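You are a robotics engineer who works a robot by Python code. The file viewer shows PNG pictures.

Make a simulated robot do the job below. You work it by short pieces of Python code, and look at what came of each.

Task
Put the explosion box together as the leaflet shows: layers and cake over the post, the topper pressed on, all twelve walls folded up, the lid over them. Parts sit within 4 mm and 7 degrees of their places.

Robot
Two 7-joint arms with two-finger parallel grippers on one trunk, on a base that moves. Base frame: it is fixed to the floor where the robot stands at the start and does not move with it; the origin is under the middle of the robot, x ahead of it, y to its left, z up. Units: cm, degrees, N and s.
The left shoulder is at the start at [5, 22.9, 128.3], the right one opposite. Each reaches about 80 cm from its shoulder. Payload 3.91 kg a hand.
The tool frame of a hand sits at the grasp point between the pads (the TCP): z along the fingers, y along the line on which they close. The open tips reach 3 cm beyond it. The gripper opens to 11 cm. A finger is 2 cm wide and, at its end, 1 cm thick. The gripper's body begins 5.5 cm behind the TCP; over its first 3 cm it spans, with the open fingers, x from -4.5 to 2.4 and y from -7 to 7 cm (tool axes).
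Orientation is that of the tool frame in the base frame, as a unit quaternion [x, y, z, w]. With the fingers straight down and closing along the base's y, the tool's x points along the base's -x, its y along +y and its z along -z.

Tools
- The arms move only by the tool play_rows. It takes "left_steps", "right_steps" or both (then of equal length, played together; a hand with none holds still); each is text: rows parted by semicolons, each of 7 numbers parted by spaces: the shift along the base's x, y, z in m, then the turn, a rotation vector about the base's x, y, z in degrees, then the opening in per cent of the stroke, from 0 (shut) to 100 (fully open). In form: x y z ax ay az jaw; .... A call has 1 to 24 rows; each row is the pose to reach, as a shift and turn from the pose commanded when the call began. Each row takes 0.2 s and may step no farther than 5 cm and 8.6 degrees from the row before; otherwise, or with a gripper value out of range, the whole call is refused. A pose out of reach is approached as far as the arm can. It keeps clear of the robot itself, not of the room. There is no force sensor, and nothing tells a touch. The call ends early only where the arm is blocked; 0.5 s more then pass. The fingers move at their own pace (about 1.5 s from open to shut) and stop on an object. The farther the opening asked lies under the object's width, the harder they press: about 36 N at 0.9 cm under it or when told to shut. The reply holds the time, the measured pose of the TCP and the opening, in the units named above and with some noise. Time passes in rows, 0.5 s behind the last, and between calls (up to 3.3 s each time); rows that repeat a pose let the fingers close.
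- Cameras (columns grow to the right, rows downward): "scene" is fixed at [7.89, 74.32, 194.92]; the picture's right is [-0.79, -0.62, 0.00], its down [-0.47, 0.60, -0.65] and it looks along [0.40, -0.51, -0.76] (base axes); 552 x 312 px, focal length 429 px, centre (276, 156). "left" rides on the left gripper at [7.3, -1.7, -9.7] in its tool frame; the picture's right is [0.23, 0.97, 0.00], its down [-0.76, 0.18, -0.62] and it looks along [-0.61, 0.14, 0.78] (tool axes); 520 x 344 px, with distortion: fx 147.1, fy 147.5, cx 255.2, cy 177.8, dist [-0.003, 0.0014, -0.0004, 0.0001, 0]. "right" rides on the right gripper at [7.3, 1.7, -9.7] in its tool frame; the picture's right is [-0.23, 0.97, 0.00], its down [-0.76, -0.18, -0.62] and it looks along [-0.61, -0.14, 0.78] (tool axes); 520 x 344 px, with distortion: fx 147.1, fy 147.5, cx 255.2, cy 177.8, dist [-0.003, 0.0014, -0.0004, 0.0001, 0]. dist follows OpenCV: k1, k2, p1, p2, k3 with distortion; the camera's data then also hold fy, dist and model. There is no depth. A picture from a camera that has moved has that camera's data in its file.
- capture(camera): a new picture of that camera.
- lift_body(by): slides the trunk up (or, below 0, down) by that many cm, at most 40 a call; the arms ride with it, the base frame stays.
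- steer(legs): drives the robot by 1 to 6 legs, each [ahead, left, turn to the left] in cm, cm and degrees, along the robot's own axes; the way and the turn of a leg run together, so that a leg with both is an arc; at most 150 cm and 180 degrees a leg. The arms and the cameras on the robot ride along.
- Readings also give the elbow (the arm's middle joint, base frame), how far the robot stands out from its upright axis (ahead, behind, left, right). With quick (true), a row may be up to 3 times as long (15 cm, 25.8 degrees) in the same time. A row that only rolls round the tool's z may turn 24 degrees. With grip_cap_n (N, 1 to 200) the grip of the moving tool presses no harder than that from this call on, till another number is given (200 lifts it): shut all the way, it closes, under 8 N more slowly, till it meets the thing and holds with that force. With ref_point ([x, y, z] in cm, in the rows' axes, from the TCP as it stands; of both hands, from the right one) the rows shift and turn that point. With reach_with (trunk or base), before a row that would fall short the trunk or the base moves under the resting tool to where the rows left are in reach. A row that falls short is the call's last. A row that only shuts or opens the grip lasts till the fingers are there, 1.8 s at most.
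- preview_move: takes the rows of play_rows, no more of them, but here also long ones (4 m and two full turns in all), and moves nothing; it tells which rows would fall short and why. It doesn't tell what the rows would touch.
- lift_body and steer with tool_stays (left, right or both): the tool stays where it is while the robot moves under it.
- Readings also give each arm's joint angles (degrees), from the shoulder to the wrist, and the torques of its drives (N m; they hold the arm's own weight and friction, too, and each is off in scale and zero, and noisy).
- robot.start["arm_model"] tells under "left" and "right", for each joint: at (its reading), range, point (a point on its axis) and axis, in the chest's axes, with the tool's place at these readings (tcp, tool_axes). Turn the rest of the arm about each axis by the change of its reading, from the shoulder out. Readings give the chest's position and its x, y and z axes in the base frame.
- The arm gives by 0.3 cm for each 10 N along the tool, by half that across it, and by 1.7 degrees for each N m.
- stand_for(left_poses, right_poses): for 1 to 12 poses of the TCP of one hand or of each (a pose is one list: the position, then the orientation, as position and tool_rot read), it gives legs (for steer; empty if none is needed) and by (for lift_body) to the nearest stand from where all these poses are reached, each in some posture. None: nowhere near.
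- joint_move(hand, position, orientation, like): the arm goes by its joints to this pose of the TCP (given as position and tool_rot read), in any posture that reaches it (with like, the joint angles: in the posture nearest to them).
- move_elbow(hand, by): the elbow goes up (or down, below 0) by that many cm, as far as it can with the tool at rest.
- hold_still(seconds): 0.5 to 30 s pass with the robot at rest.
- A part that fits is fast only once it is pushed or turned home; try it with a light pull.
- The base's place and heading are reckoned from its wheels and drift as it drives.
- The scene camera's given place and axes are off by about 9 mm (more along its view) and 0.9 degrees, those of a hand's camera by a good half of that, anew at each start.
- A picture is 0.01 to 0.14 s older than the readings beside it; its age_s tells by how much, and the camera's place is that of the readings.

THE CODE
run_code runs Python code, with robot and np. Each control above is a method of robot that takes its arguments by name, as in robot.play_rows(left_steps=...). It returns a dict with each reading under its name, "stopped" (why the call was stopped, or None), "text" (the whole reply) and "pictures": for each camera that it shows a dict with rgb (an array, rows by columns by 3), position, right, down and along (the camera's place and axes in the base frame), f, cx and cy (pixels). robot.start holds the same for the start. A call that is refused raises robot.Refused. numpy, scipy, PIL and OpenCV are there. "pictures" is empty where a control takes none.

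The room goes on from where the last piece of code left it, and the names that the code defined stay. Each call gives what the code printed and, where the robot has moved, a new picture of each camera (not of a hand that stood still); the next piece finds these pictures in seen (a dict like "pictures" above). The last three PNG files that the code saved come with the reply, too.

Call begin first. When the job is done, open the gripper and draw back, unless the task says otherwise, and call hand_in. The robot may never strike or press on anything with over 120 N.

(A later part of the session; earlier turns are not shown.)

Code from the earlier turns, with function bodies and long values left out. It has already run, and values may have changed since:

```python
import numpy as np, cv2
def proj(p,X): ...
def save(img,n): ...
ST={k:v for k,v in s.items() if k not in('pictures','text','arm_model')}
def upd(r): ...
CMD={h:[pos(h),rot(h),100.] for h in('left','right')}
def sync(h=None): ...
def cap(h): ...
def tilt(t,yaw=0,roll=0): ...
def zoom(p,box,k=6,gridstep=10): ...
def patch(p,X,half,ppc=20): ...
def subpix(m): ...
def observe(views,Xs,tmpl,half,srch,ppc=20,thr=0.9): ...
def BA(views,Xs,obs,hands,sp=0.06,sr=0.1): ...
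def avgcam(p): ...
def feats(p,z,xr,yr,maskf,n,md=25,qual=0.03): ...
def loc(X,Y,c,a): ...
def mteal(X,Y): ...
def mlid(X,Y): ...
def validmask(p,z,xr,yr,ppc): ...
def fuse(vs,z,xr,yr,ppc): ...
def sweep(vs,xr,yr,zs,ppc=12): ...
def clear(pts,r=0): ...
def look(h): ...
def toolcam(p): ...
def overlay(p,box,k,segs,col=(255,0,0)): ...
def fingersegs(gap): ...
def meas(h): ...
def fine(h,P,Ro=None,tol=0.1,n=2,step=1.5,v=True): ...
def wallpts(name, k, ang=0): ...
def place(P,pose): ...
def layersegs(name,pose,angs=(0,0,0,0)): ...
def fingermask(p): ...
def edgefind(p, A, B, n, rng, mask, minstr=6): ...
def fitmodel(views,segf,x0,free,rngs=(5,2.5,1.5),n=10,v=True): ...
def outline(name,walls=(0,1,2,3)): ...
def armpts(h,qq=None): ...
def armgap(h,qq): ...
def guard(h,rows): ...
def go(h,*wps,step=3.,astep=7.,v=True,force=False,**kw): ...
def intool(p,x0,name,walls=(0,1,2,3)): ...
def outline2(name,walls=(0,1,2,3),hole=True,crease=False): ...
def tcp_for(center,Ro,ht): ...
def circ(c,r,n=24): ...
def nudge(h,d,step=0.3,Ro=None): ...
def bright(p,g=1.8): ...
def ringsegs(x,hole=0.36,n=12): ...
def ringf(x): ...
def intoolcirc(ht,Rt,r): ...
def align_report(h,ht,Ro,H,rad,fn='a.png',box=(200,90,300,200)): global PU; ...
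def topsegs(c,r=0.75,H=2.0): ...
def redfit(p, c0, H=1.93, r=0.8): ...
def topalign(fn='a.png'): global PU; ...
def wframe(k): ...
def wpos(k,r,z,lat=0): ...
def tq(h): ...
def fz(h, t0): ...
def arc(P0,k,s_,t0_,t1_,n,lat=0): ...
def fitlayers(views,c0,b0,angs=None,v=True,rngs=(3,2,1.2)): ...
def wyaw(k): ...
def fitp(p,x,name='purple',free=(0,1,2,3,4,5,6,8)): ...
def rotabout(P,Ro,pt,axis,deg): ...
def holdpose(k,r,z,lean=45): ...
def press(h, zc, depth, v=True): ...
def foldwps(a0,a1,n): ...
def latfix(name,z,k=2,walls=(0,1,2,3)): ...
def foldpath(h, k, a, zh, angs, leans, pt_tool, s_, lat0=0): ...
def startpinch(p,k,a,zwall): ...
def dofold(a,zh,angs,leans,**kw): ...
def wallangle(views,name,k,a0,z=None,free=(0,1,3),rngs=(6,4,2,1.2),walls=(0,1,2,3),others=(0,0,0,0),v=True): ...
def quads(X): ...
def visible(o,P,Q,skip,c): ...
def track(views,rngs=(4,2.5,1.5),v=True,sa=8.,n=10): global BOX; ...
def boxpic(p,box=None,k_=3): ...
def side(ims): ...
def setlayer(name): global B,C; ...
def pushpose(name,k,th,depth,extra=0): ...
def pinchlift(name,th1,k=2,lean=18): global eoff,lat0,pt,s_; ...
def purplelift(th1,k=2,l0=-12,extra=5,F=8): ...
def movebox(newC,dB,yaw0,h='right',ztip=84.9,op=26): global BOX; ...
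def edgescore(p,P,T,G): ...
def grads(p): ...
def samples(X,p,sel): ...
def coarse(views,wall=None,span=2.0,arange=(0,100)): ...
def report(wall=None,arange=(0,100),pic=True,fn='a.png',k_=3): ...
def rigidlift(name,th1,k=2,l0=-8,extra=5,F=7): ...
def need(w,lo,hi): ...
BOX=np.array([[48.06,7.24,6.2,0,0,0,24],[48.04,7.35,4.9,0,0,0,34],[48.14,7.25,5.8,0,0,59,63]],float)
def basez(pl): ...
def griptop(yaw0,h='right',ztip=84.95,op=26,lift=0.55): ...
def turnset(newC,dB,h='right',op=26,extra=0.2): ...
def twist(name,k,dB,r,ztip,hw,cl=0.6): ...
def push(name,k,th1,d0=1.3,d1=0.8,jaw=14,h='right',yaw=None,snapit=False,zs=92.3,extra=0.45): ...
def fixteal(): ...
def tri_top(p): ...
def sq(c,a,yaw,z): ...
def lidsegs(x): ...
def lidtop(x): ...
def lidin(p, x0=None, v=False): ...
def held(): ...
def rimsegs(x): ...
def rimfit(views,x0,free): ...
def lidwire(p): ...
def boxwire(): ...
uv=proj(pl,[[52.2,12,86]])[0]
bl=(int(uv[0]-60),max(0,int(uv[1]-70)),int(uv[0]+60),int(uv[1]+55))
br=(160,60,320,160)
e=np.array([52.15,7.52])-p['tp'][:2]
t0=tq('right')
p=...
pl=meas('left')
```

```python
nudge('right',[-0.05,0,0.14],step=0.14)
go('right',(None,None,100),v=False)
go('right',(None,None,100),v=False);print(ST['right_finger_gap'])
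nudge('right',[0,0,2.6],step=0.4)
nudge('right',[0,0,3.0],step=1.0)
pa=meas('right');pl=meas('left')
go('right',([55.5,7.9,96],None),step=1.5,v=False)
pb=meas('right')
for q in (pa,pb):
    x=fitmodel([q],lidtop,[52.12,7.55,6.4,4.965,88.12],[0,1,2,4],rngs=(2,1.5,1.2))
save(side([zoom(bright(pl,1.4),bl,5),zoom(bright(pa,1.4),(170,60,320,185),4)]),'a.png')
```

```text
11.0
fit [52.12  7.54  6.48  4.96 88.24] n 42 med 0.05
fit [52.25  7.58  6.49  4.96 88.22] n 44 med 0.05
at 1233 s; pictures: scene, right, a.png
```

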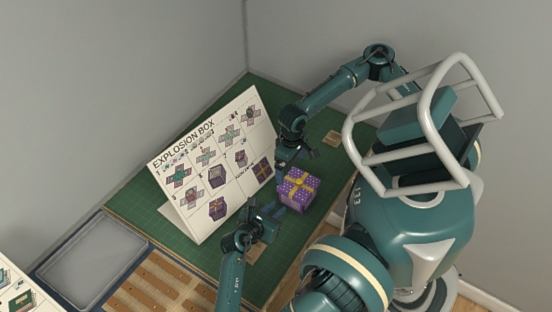

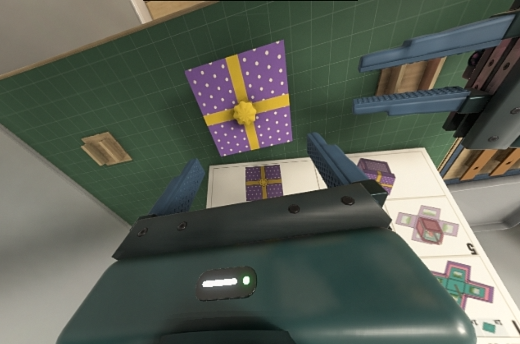

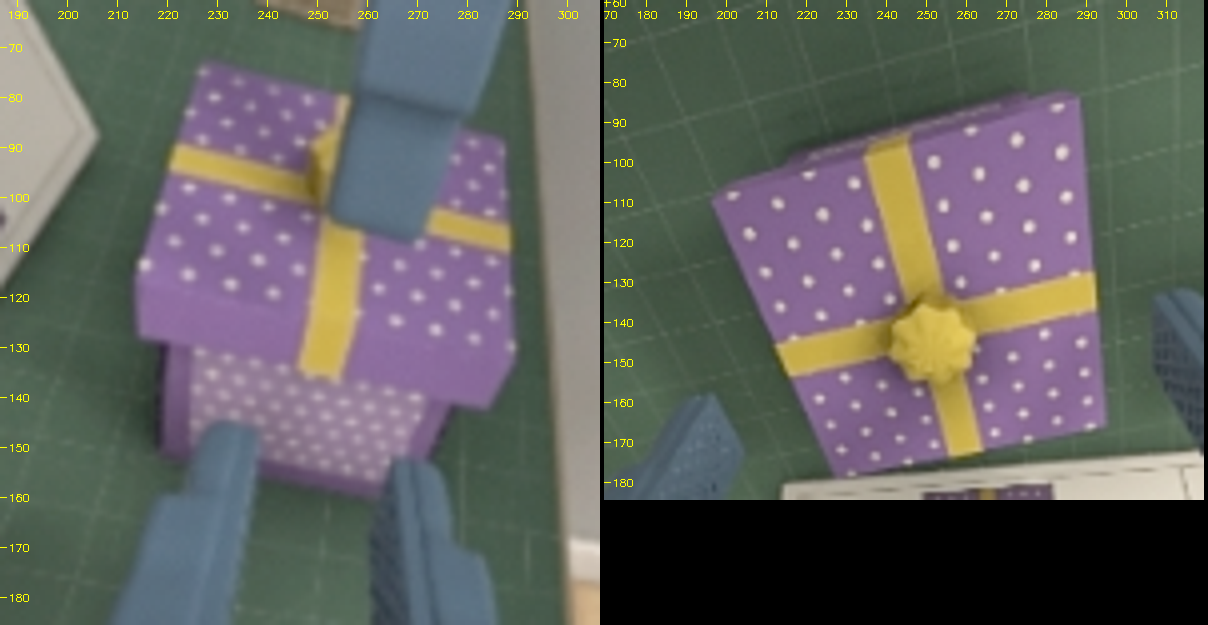

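```python
go('right',([52,12,103],tilt(25,6)),step=2)
p=meas('right')
# leaflet plane, rectified
o=np.array([63.8,-2.2,80.]);n=np.array([-0.893,0.018,0.45]);u=np.array([0.02,1,0]);u-=n*(u@n);u/=np.linalg.norm(u);v=np.cross(n,u);v*=np.sign(v[2])
A,Bv=np.meshgrid(np.arange(43,-2,-1/24),np.arange(31,-1,-1/24))
P=o+A[...,None]*u+Bv[...,None]*v
uv=proj(p,P.reshape(-1,3)).astype(np.float32)
save(cv2.remap(np.ascontiguousarray(p['rgb']),uv[:,0].reshape(A.shape),uv[:,1].reshape(A.shape),cv2.INTER_CUBIC),'a.png')
```

```text
right p [ 52.05  12.09 102.93] err [ 0.05  0.09 -0.07] rerr [-0.01  0.02 -0.13] gap 11.0 q [106.4  26.7 -99.1 129.5  75.3 -82.8  99.2] elb [47.83, -18.06, 125.17]
at 1234 s; pictures: scene, right, a.png
```

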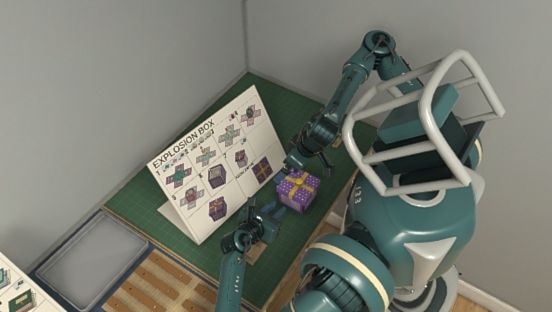

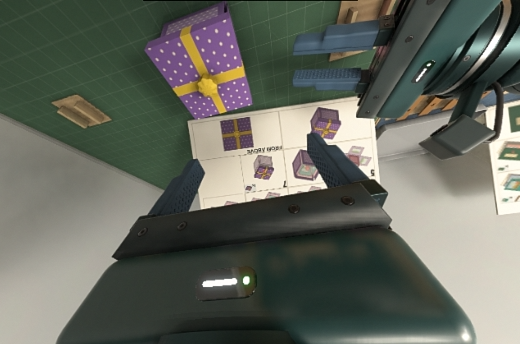

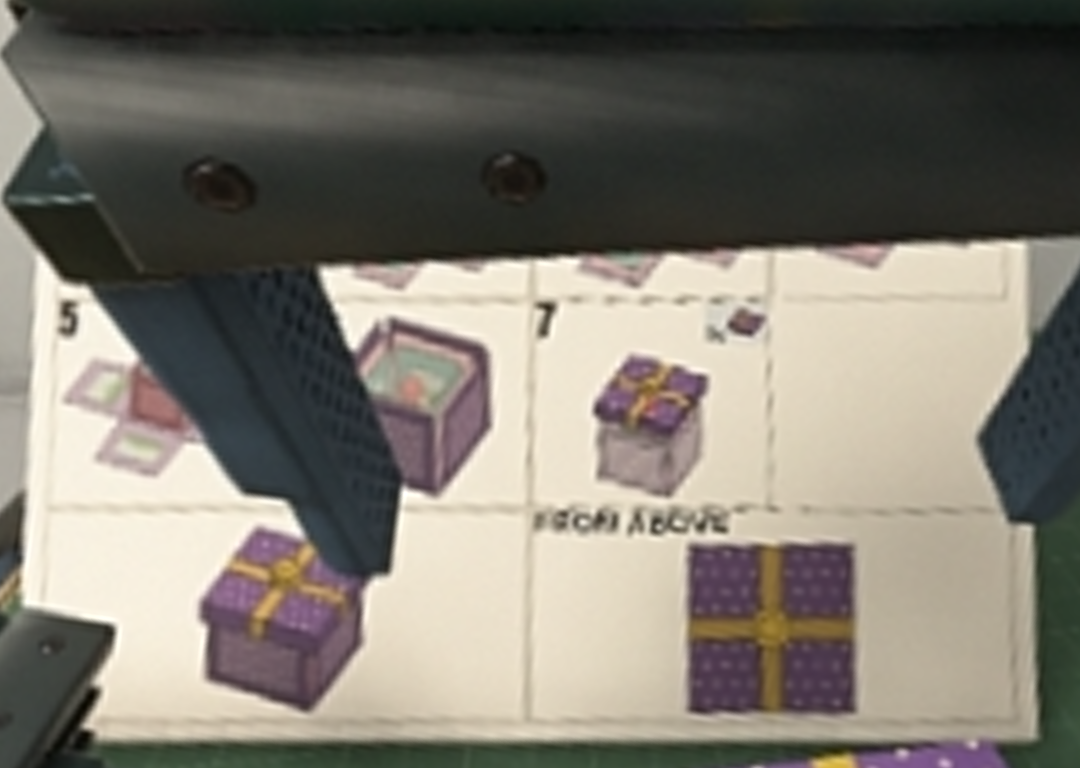

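```python
go('right',([52.2,7.55,97],tilt(0,6.4),0),step=1.5,grip_cap_n=20,v=False)
go('right',(None,None,0),v=False)
p=fine('right',[52.18,7.55,93.4],step=0.8,n=1,tol=0.12)
t0=tq('right');F0=None
for i in range(14):
    if CMD['right'][0][2]<91.2: break
    nudge('right',[0,0,-0.18],step=0.18)
    p=meas('right');F=fz('right',t0);lag=p['tp'][2]-CMD['right'][0][2]
    print(CMD['right'][0][2].round(2),p['tp'],F.round(1))
    if F[2]>13 or lag>0.6: break
plp=meas('left')
nudge('right',[0,0,0.9],step=0.3)
go('right',([52.2,7.55,96],None,100),step=1.0,v=False)
go('right',(None,None,100),v=False)
pa=meas('right');pl=meas('left')
x=fitmodel([pa],lidtop,[52.12,7.55,6.4,4.965,88.2],[0,1,2,4],rngs=(2,1.5,1.2))
save(side([zoom(bright(plp,1.4),bl,5),zoom(bright(pl,1.4),bl,5)]),'a.png')
```

```text
right at [52.15  7.59 93.29] err [-0.03  0.04 -0.11] rerr [-0.34 -0.02  0.14] gap 1.17 elb [47.82, -20.99, 118.64]
93.22 [52.23  7.49 93.23] [ 1.1  0.  -0.4]
93.04 [52.01  7.53 93.08] [ 1.8  0.7 -1.6]
92.86 [52.02  7.5  92.78] [ 0.9 -0.3 -0.4]
92.68 [52.03  7.49 92.75] [-1.2  2.   3. ]
92.5 [52.    7.51 92.76] [-0.5 -2.1  9. ]
92.32 [52.02  7.51 92.77] [-0.7 -3.3 13.2]
fit [52.1   7.58  6.56  4.96 88.12] n 42 med 0.04
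at 1244 s; pictures: scene, right, a.png
```

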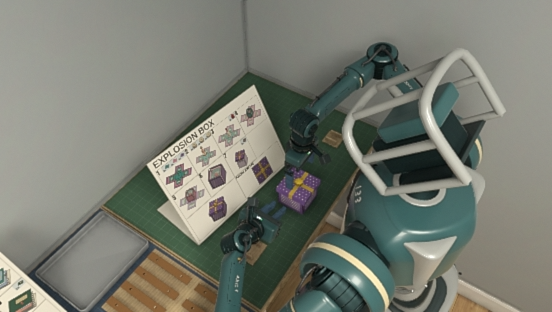

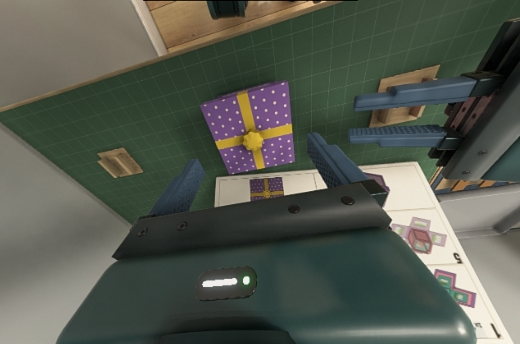

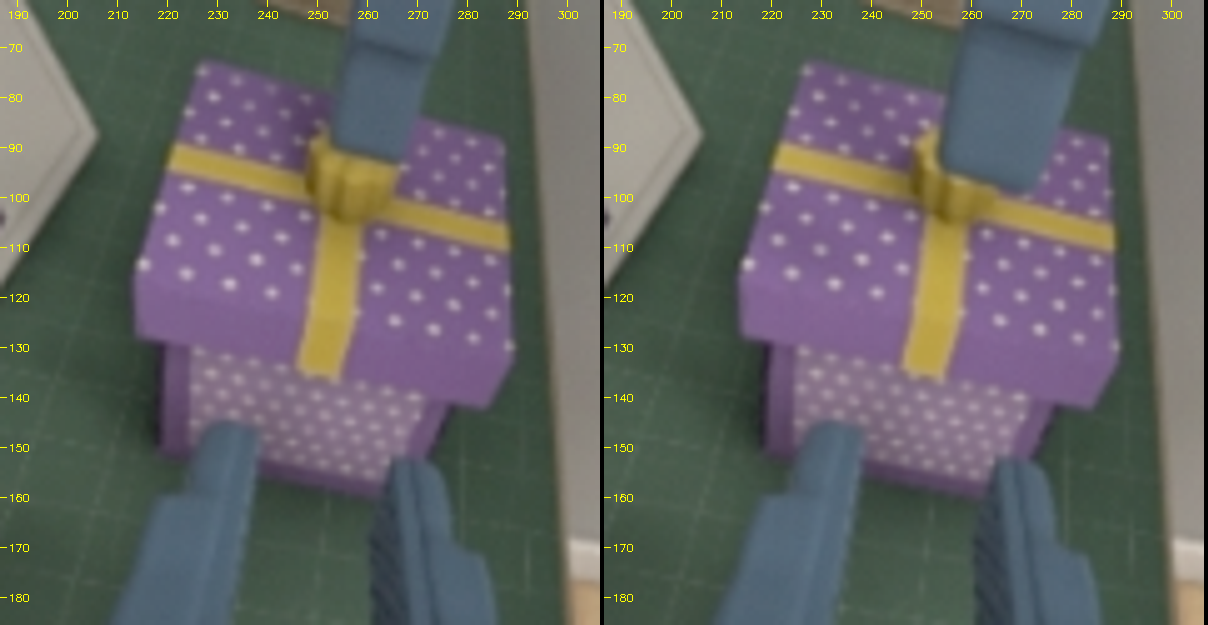

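```python
go('left',([51,29,95],None,100),step=1.5,grip_cap_n=20)
go('right',([54,6,99],None,100),step=1.5)
r=upd(robot.steer(legs=[[-14,0,0]]));print(r['stopped'],ST['robot x, y, heading']);sync()
go('right',([38,6,92],tilt(30,6)),step=2)
pn=meas('right')
go('right',([42,0,97],tilt(10,50)),([52,-8,93],tilt(15,96)),step=2)
pr=meas('right')
def crop(p,k=6,w=55):
    uv=proj(p,[[52.2,7.5,85]])[0];return zoom(bright(p,1.4),(int(uv[0]-w),max(0,int(uv[1]-w)),int(uv[0]+w),int(uv[1]+w)),k)
save(side([crop(pn),crop(pr)]),'a.png')
```

```text
left p [51.06 29.   95.13] err [0.06 0.   0.13] rerr [-0.25 -0.04 -0.09] gap 11.01 q [ 22.2  62.3 -41.1 121.  -65.4  44.5 -62.9] elb [26.78, 66.52, 103.45]
right p [53.94  6.07 99.12] err [-0.06  0.07  0.12] rerr [-0.24  0.1   0.02] gap 11.0 q [ 100.2   36.4 -100.1  115.8   95.7  -83.2   72.4] elb [46.01, -22.82, 121.61]
None [1.11, 16.72, 0.4]
right p [38.09  5.76 92.16] err [ 0.09 -0.24  0.16] rerr [-0.13  0.17 -0.22] gap 11.0 q [  92.2   37.4 -112.9  136.2   45.   -78.7  102.5] elb [32.27, -23.48, 117.52]
right p [51.88 -7.92 93.17] err [-0.12  0.08  0.17] rerr [0.04 0.24 0.25] gap 11.0 q [  96.6   49.8 -109.7   87.4  109.2  -68.7  -64. ] elb [27.72, -28.73, 118.73]
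at 1253 s; pictures: scene, right, left, a.png
```

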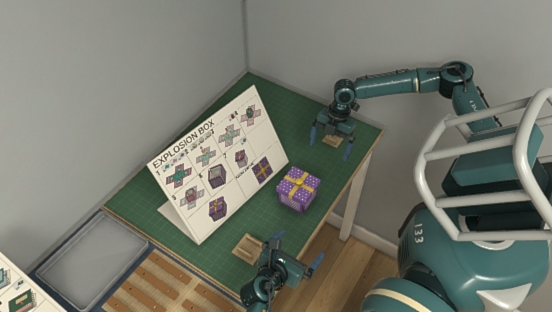

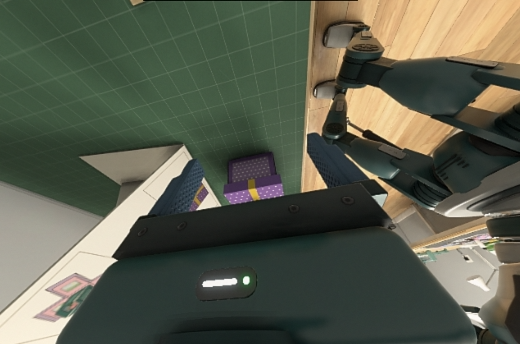

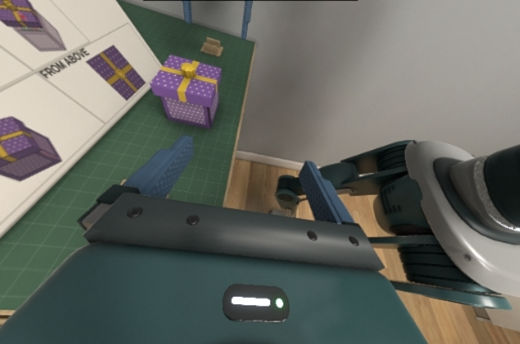

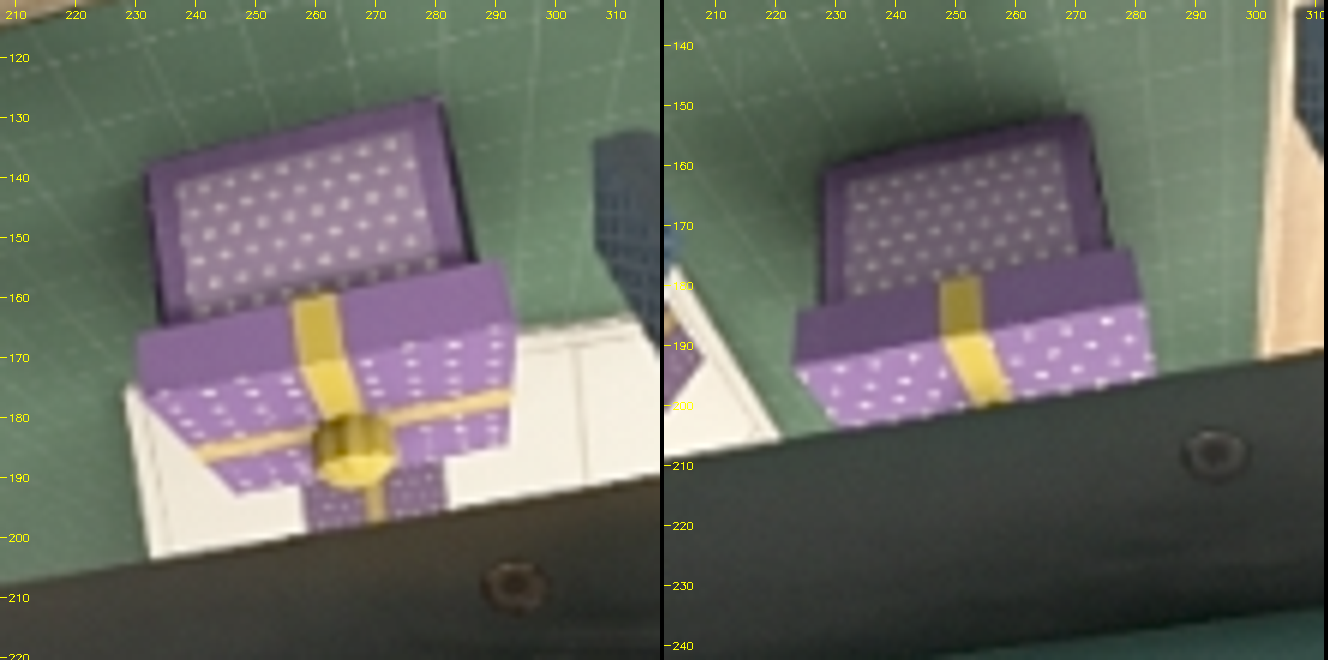

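```python
go('right',([46,-5,101],tilt(0,96)),([38,-2,102],tilt(0,60)),step=2)
upd(robot.hold_still(seconds=2))
ps=robot.capture(camera='scene')['pictures']['scene']
s0=robot.start['pictures']['scene']
save(side([zoom(s0,(120,60,400,312),2,40),zoom(ps,(120,60,400,312),2,40)]),'a.png')
print(ST['left_finger_gap'],ST['right_finger_gap'],ST['left_position'],ST['right_position'])
```

```text
right p [ 37.9   -2.18 102.05] err [-0.1  -0.18  0.05] rerr [ 0.14  0.21 -0.25] gap 11.0 q [ 115.1   51.2 -111.2  124.1  102.5  -80.5    9.6] elb [25.81, -29.24, 125.46]
11.01 11.0 [37.16, 28.89, 95.11] [37.89, -2.19, 102.04]
at 1258 s; pictures: scene, right, a.png
```

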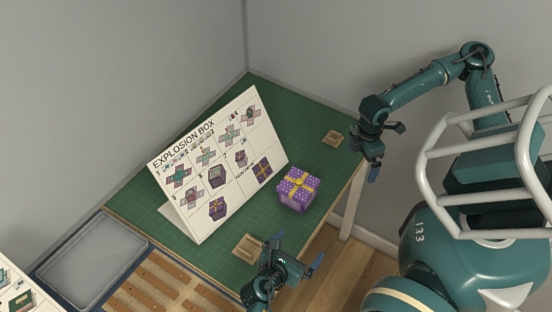

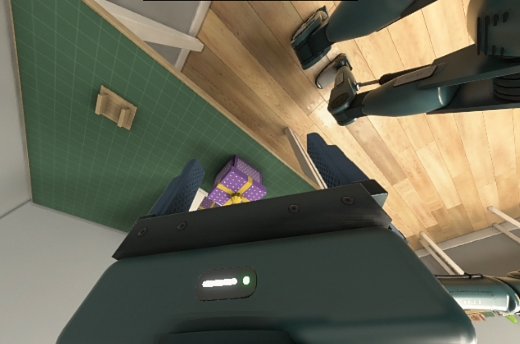

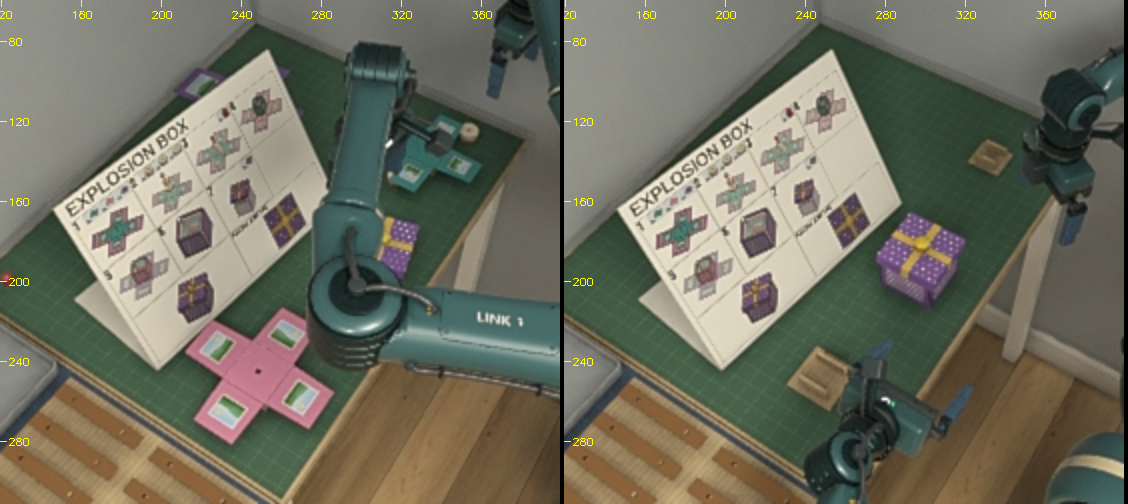

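Request:
hand_in()

```text
Handed in.
```

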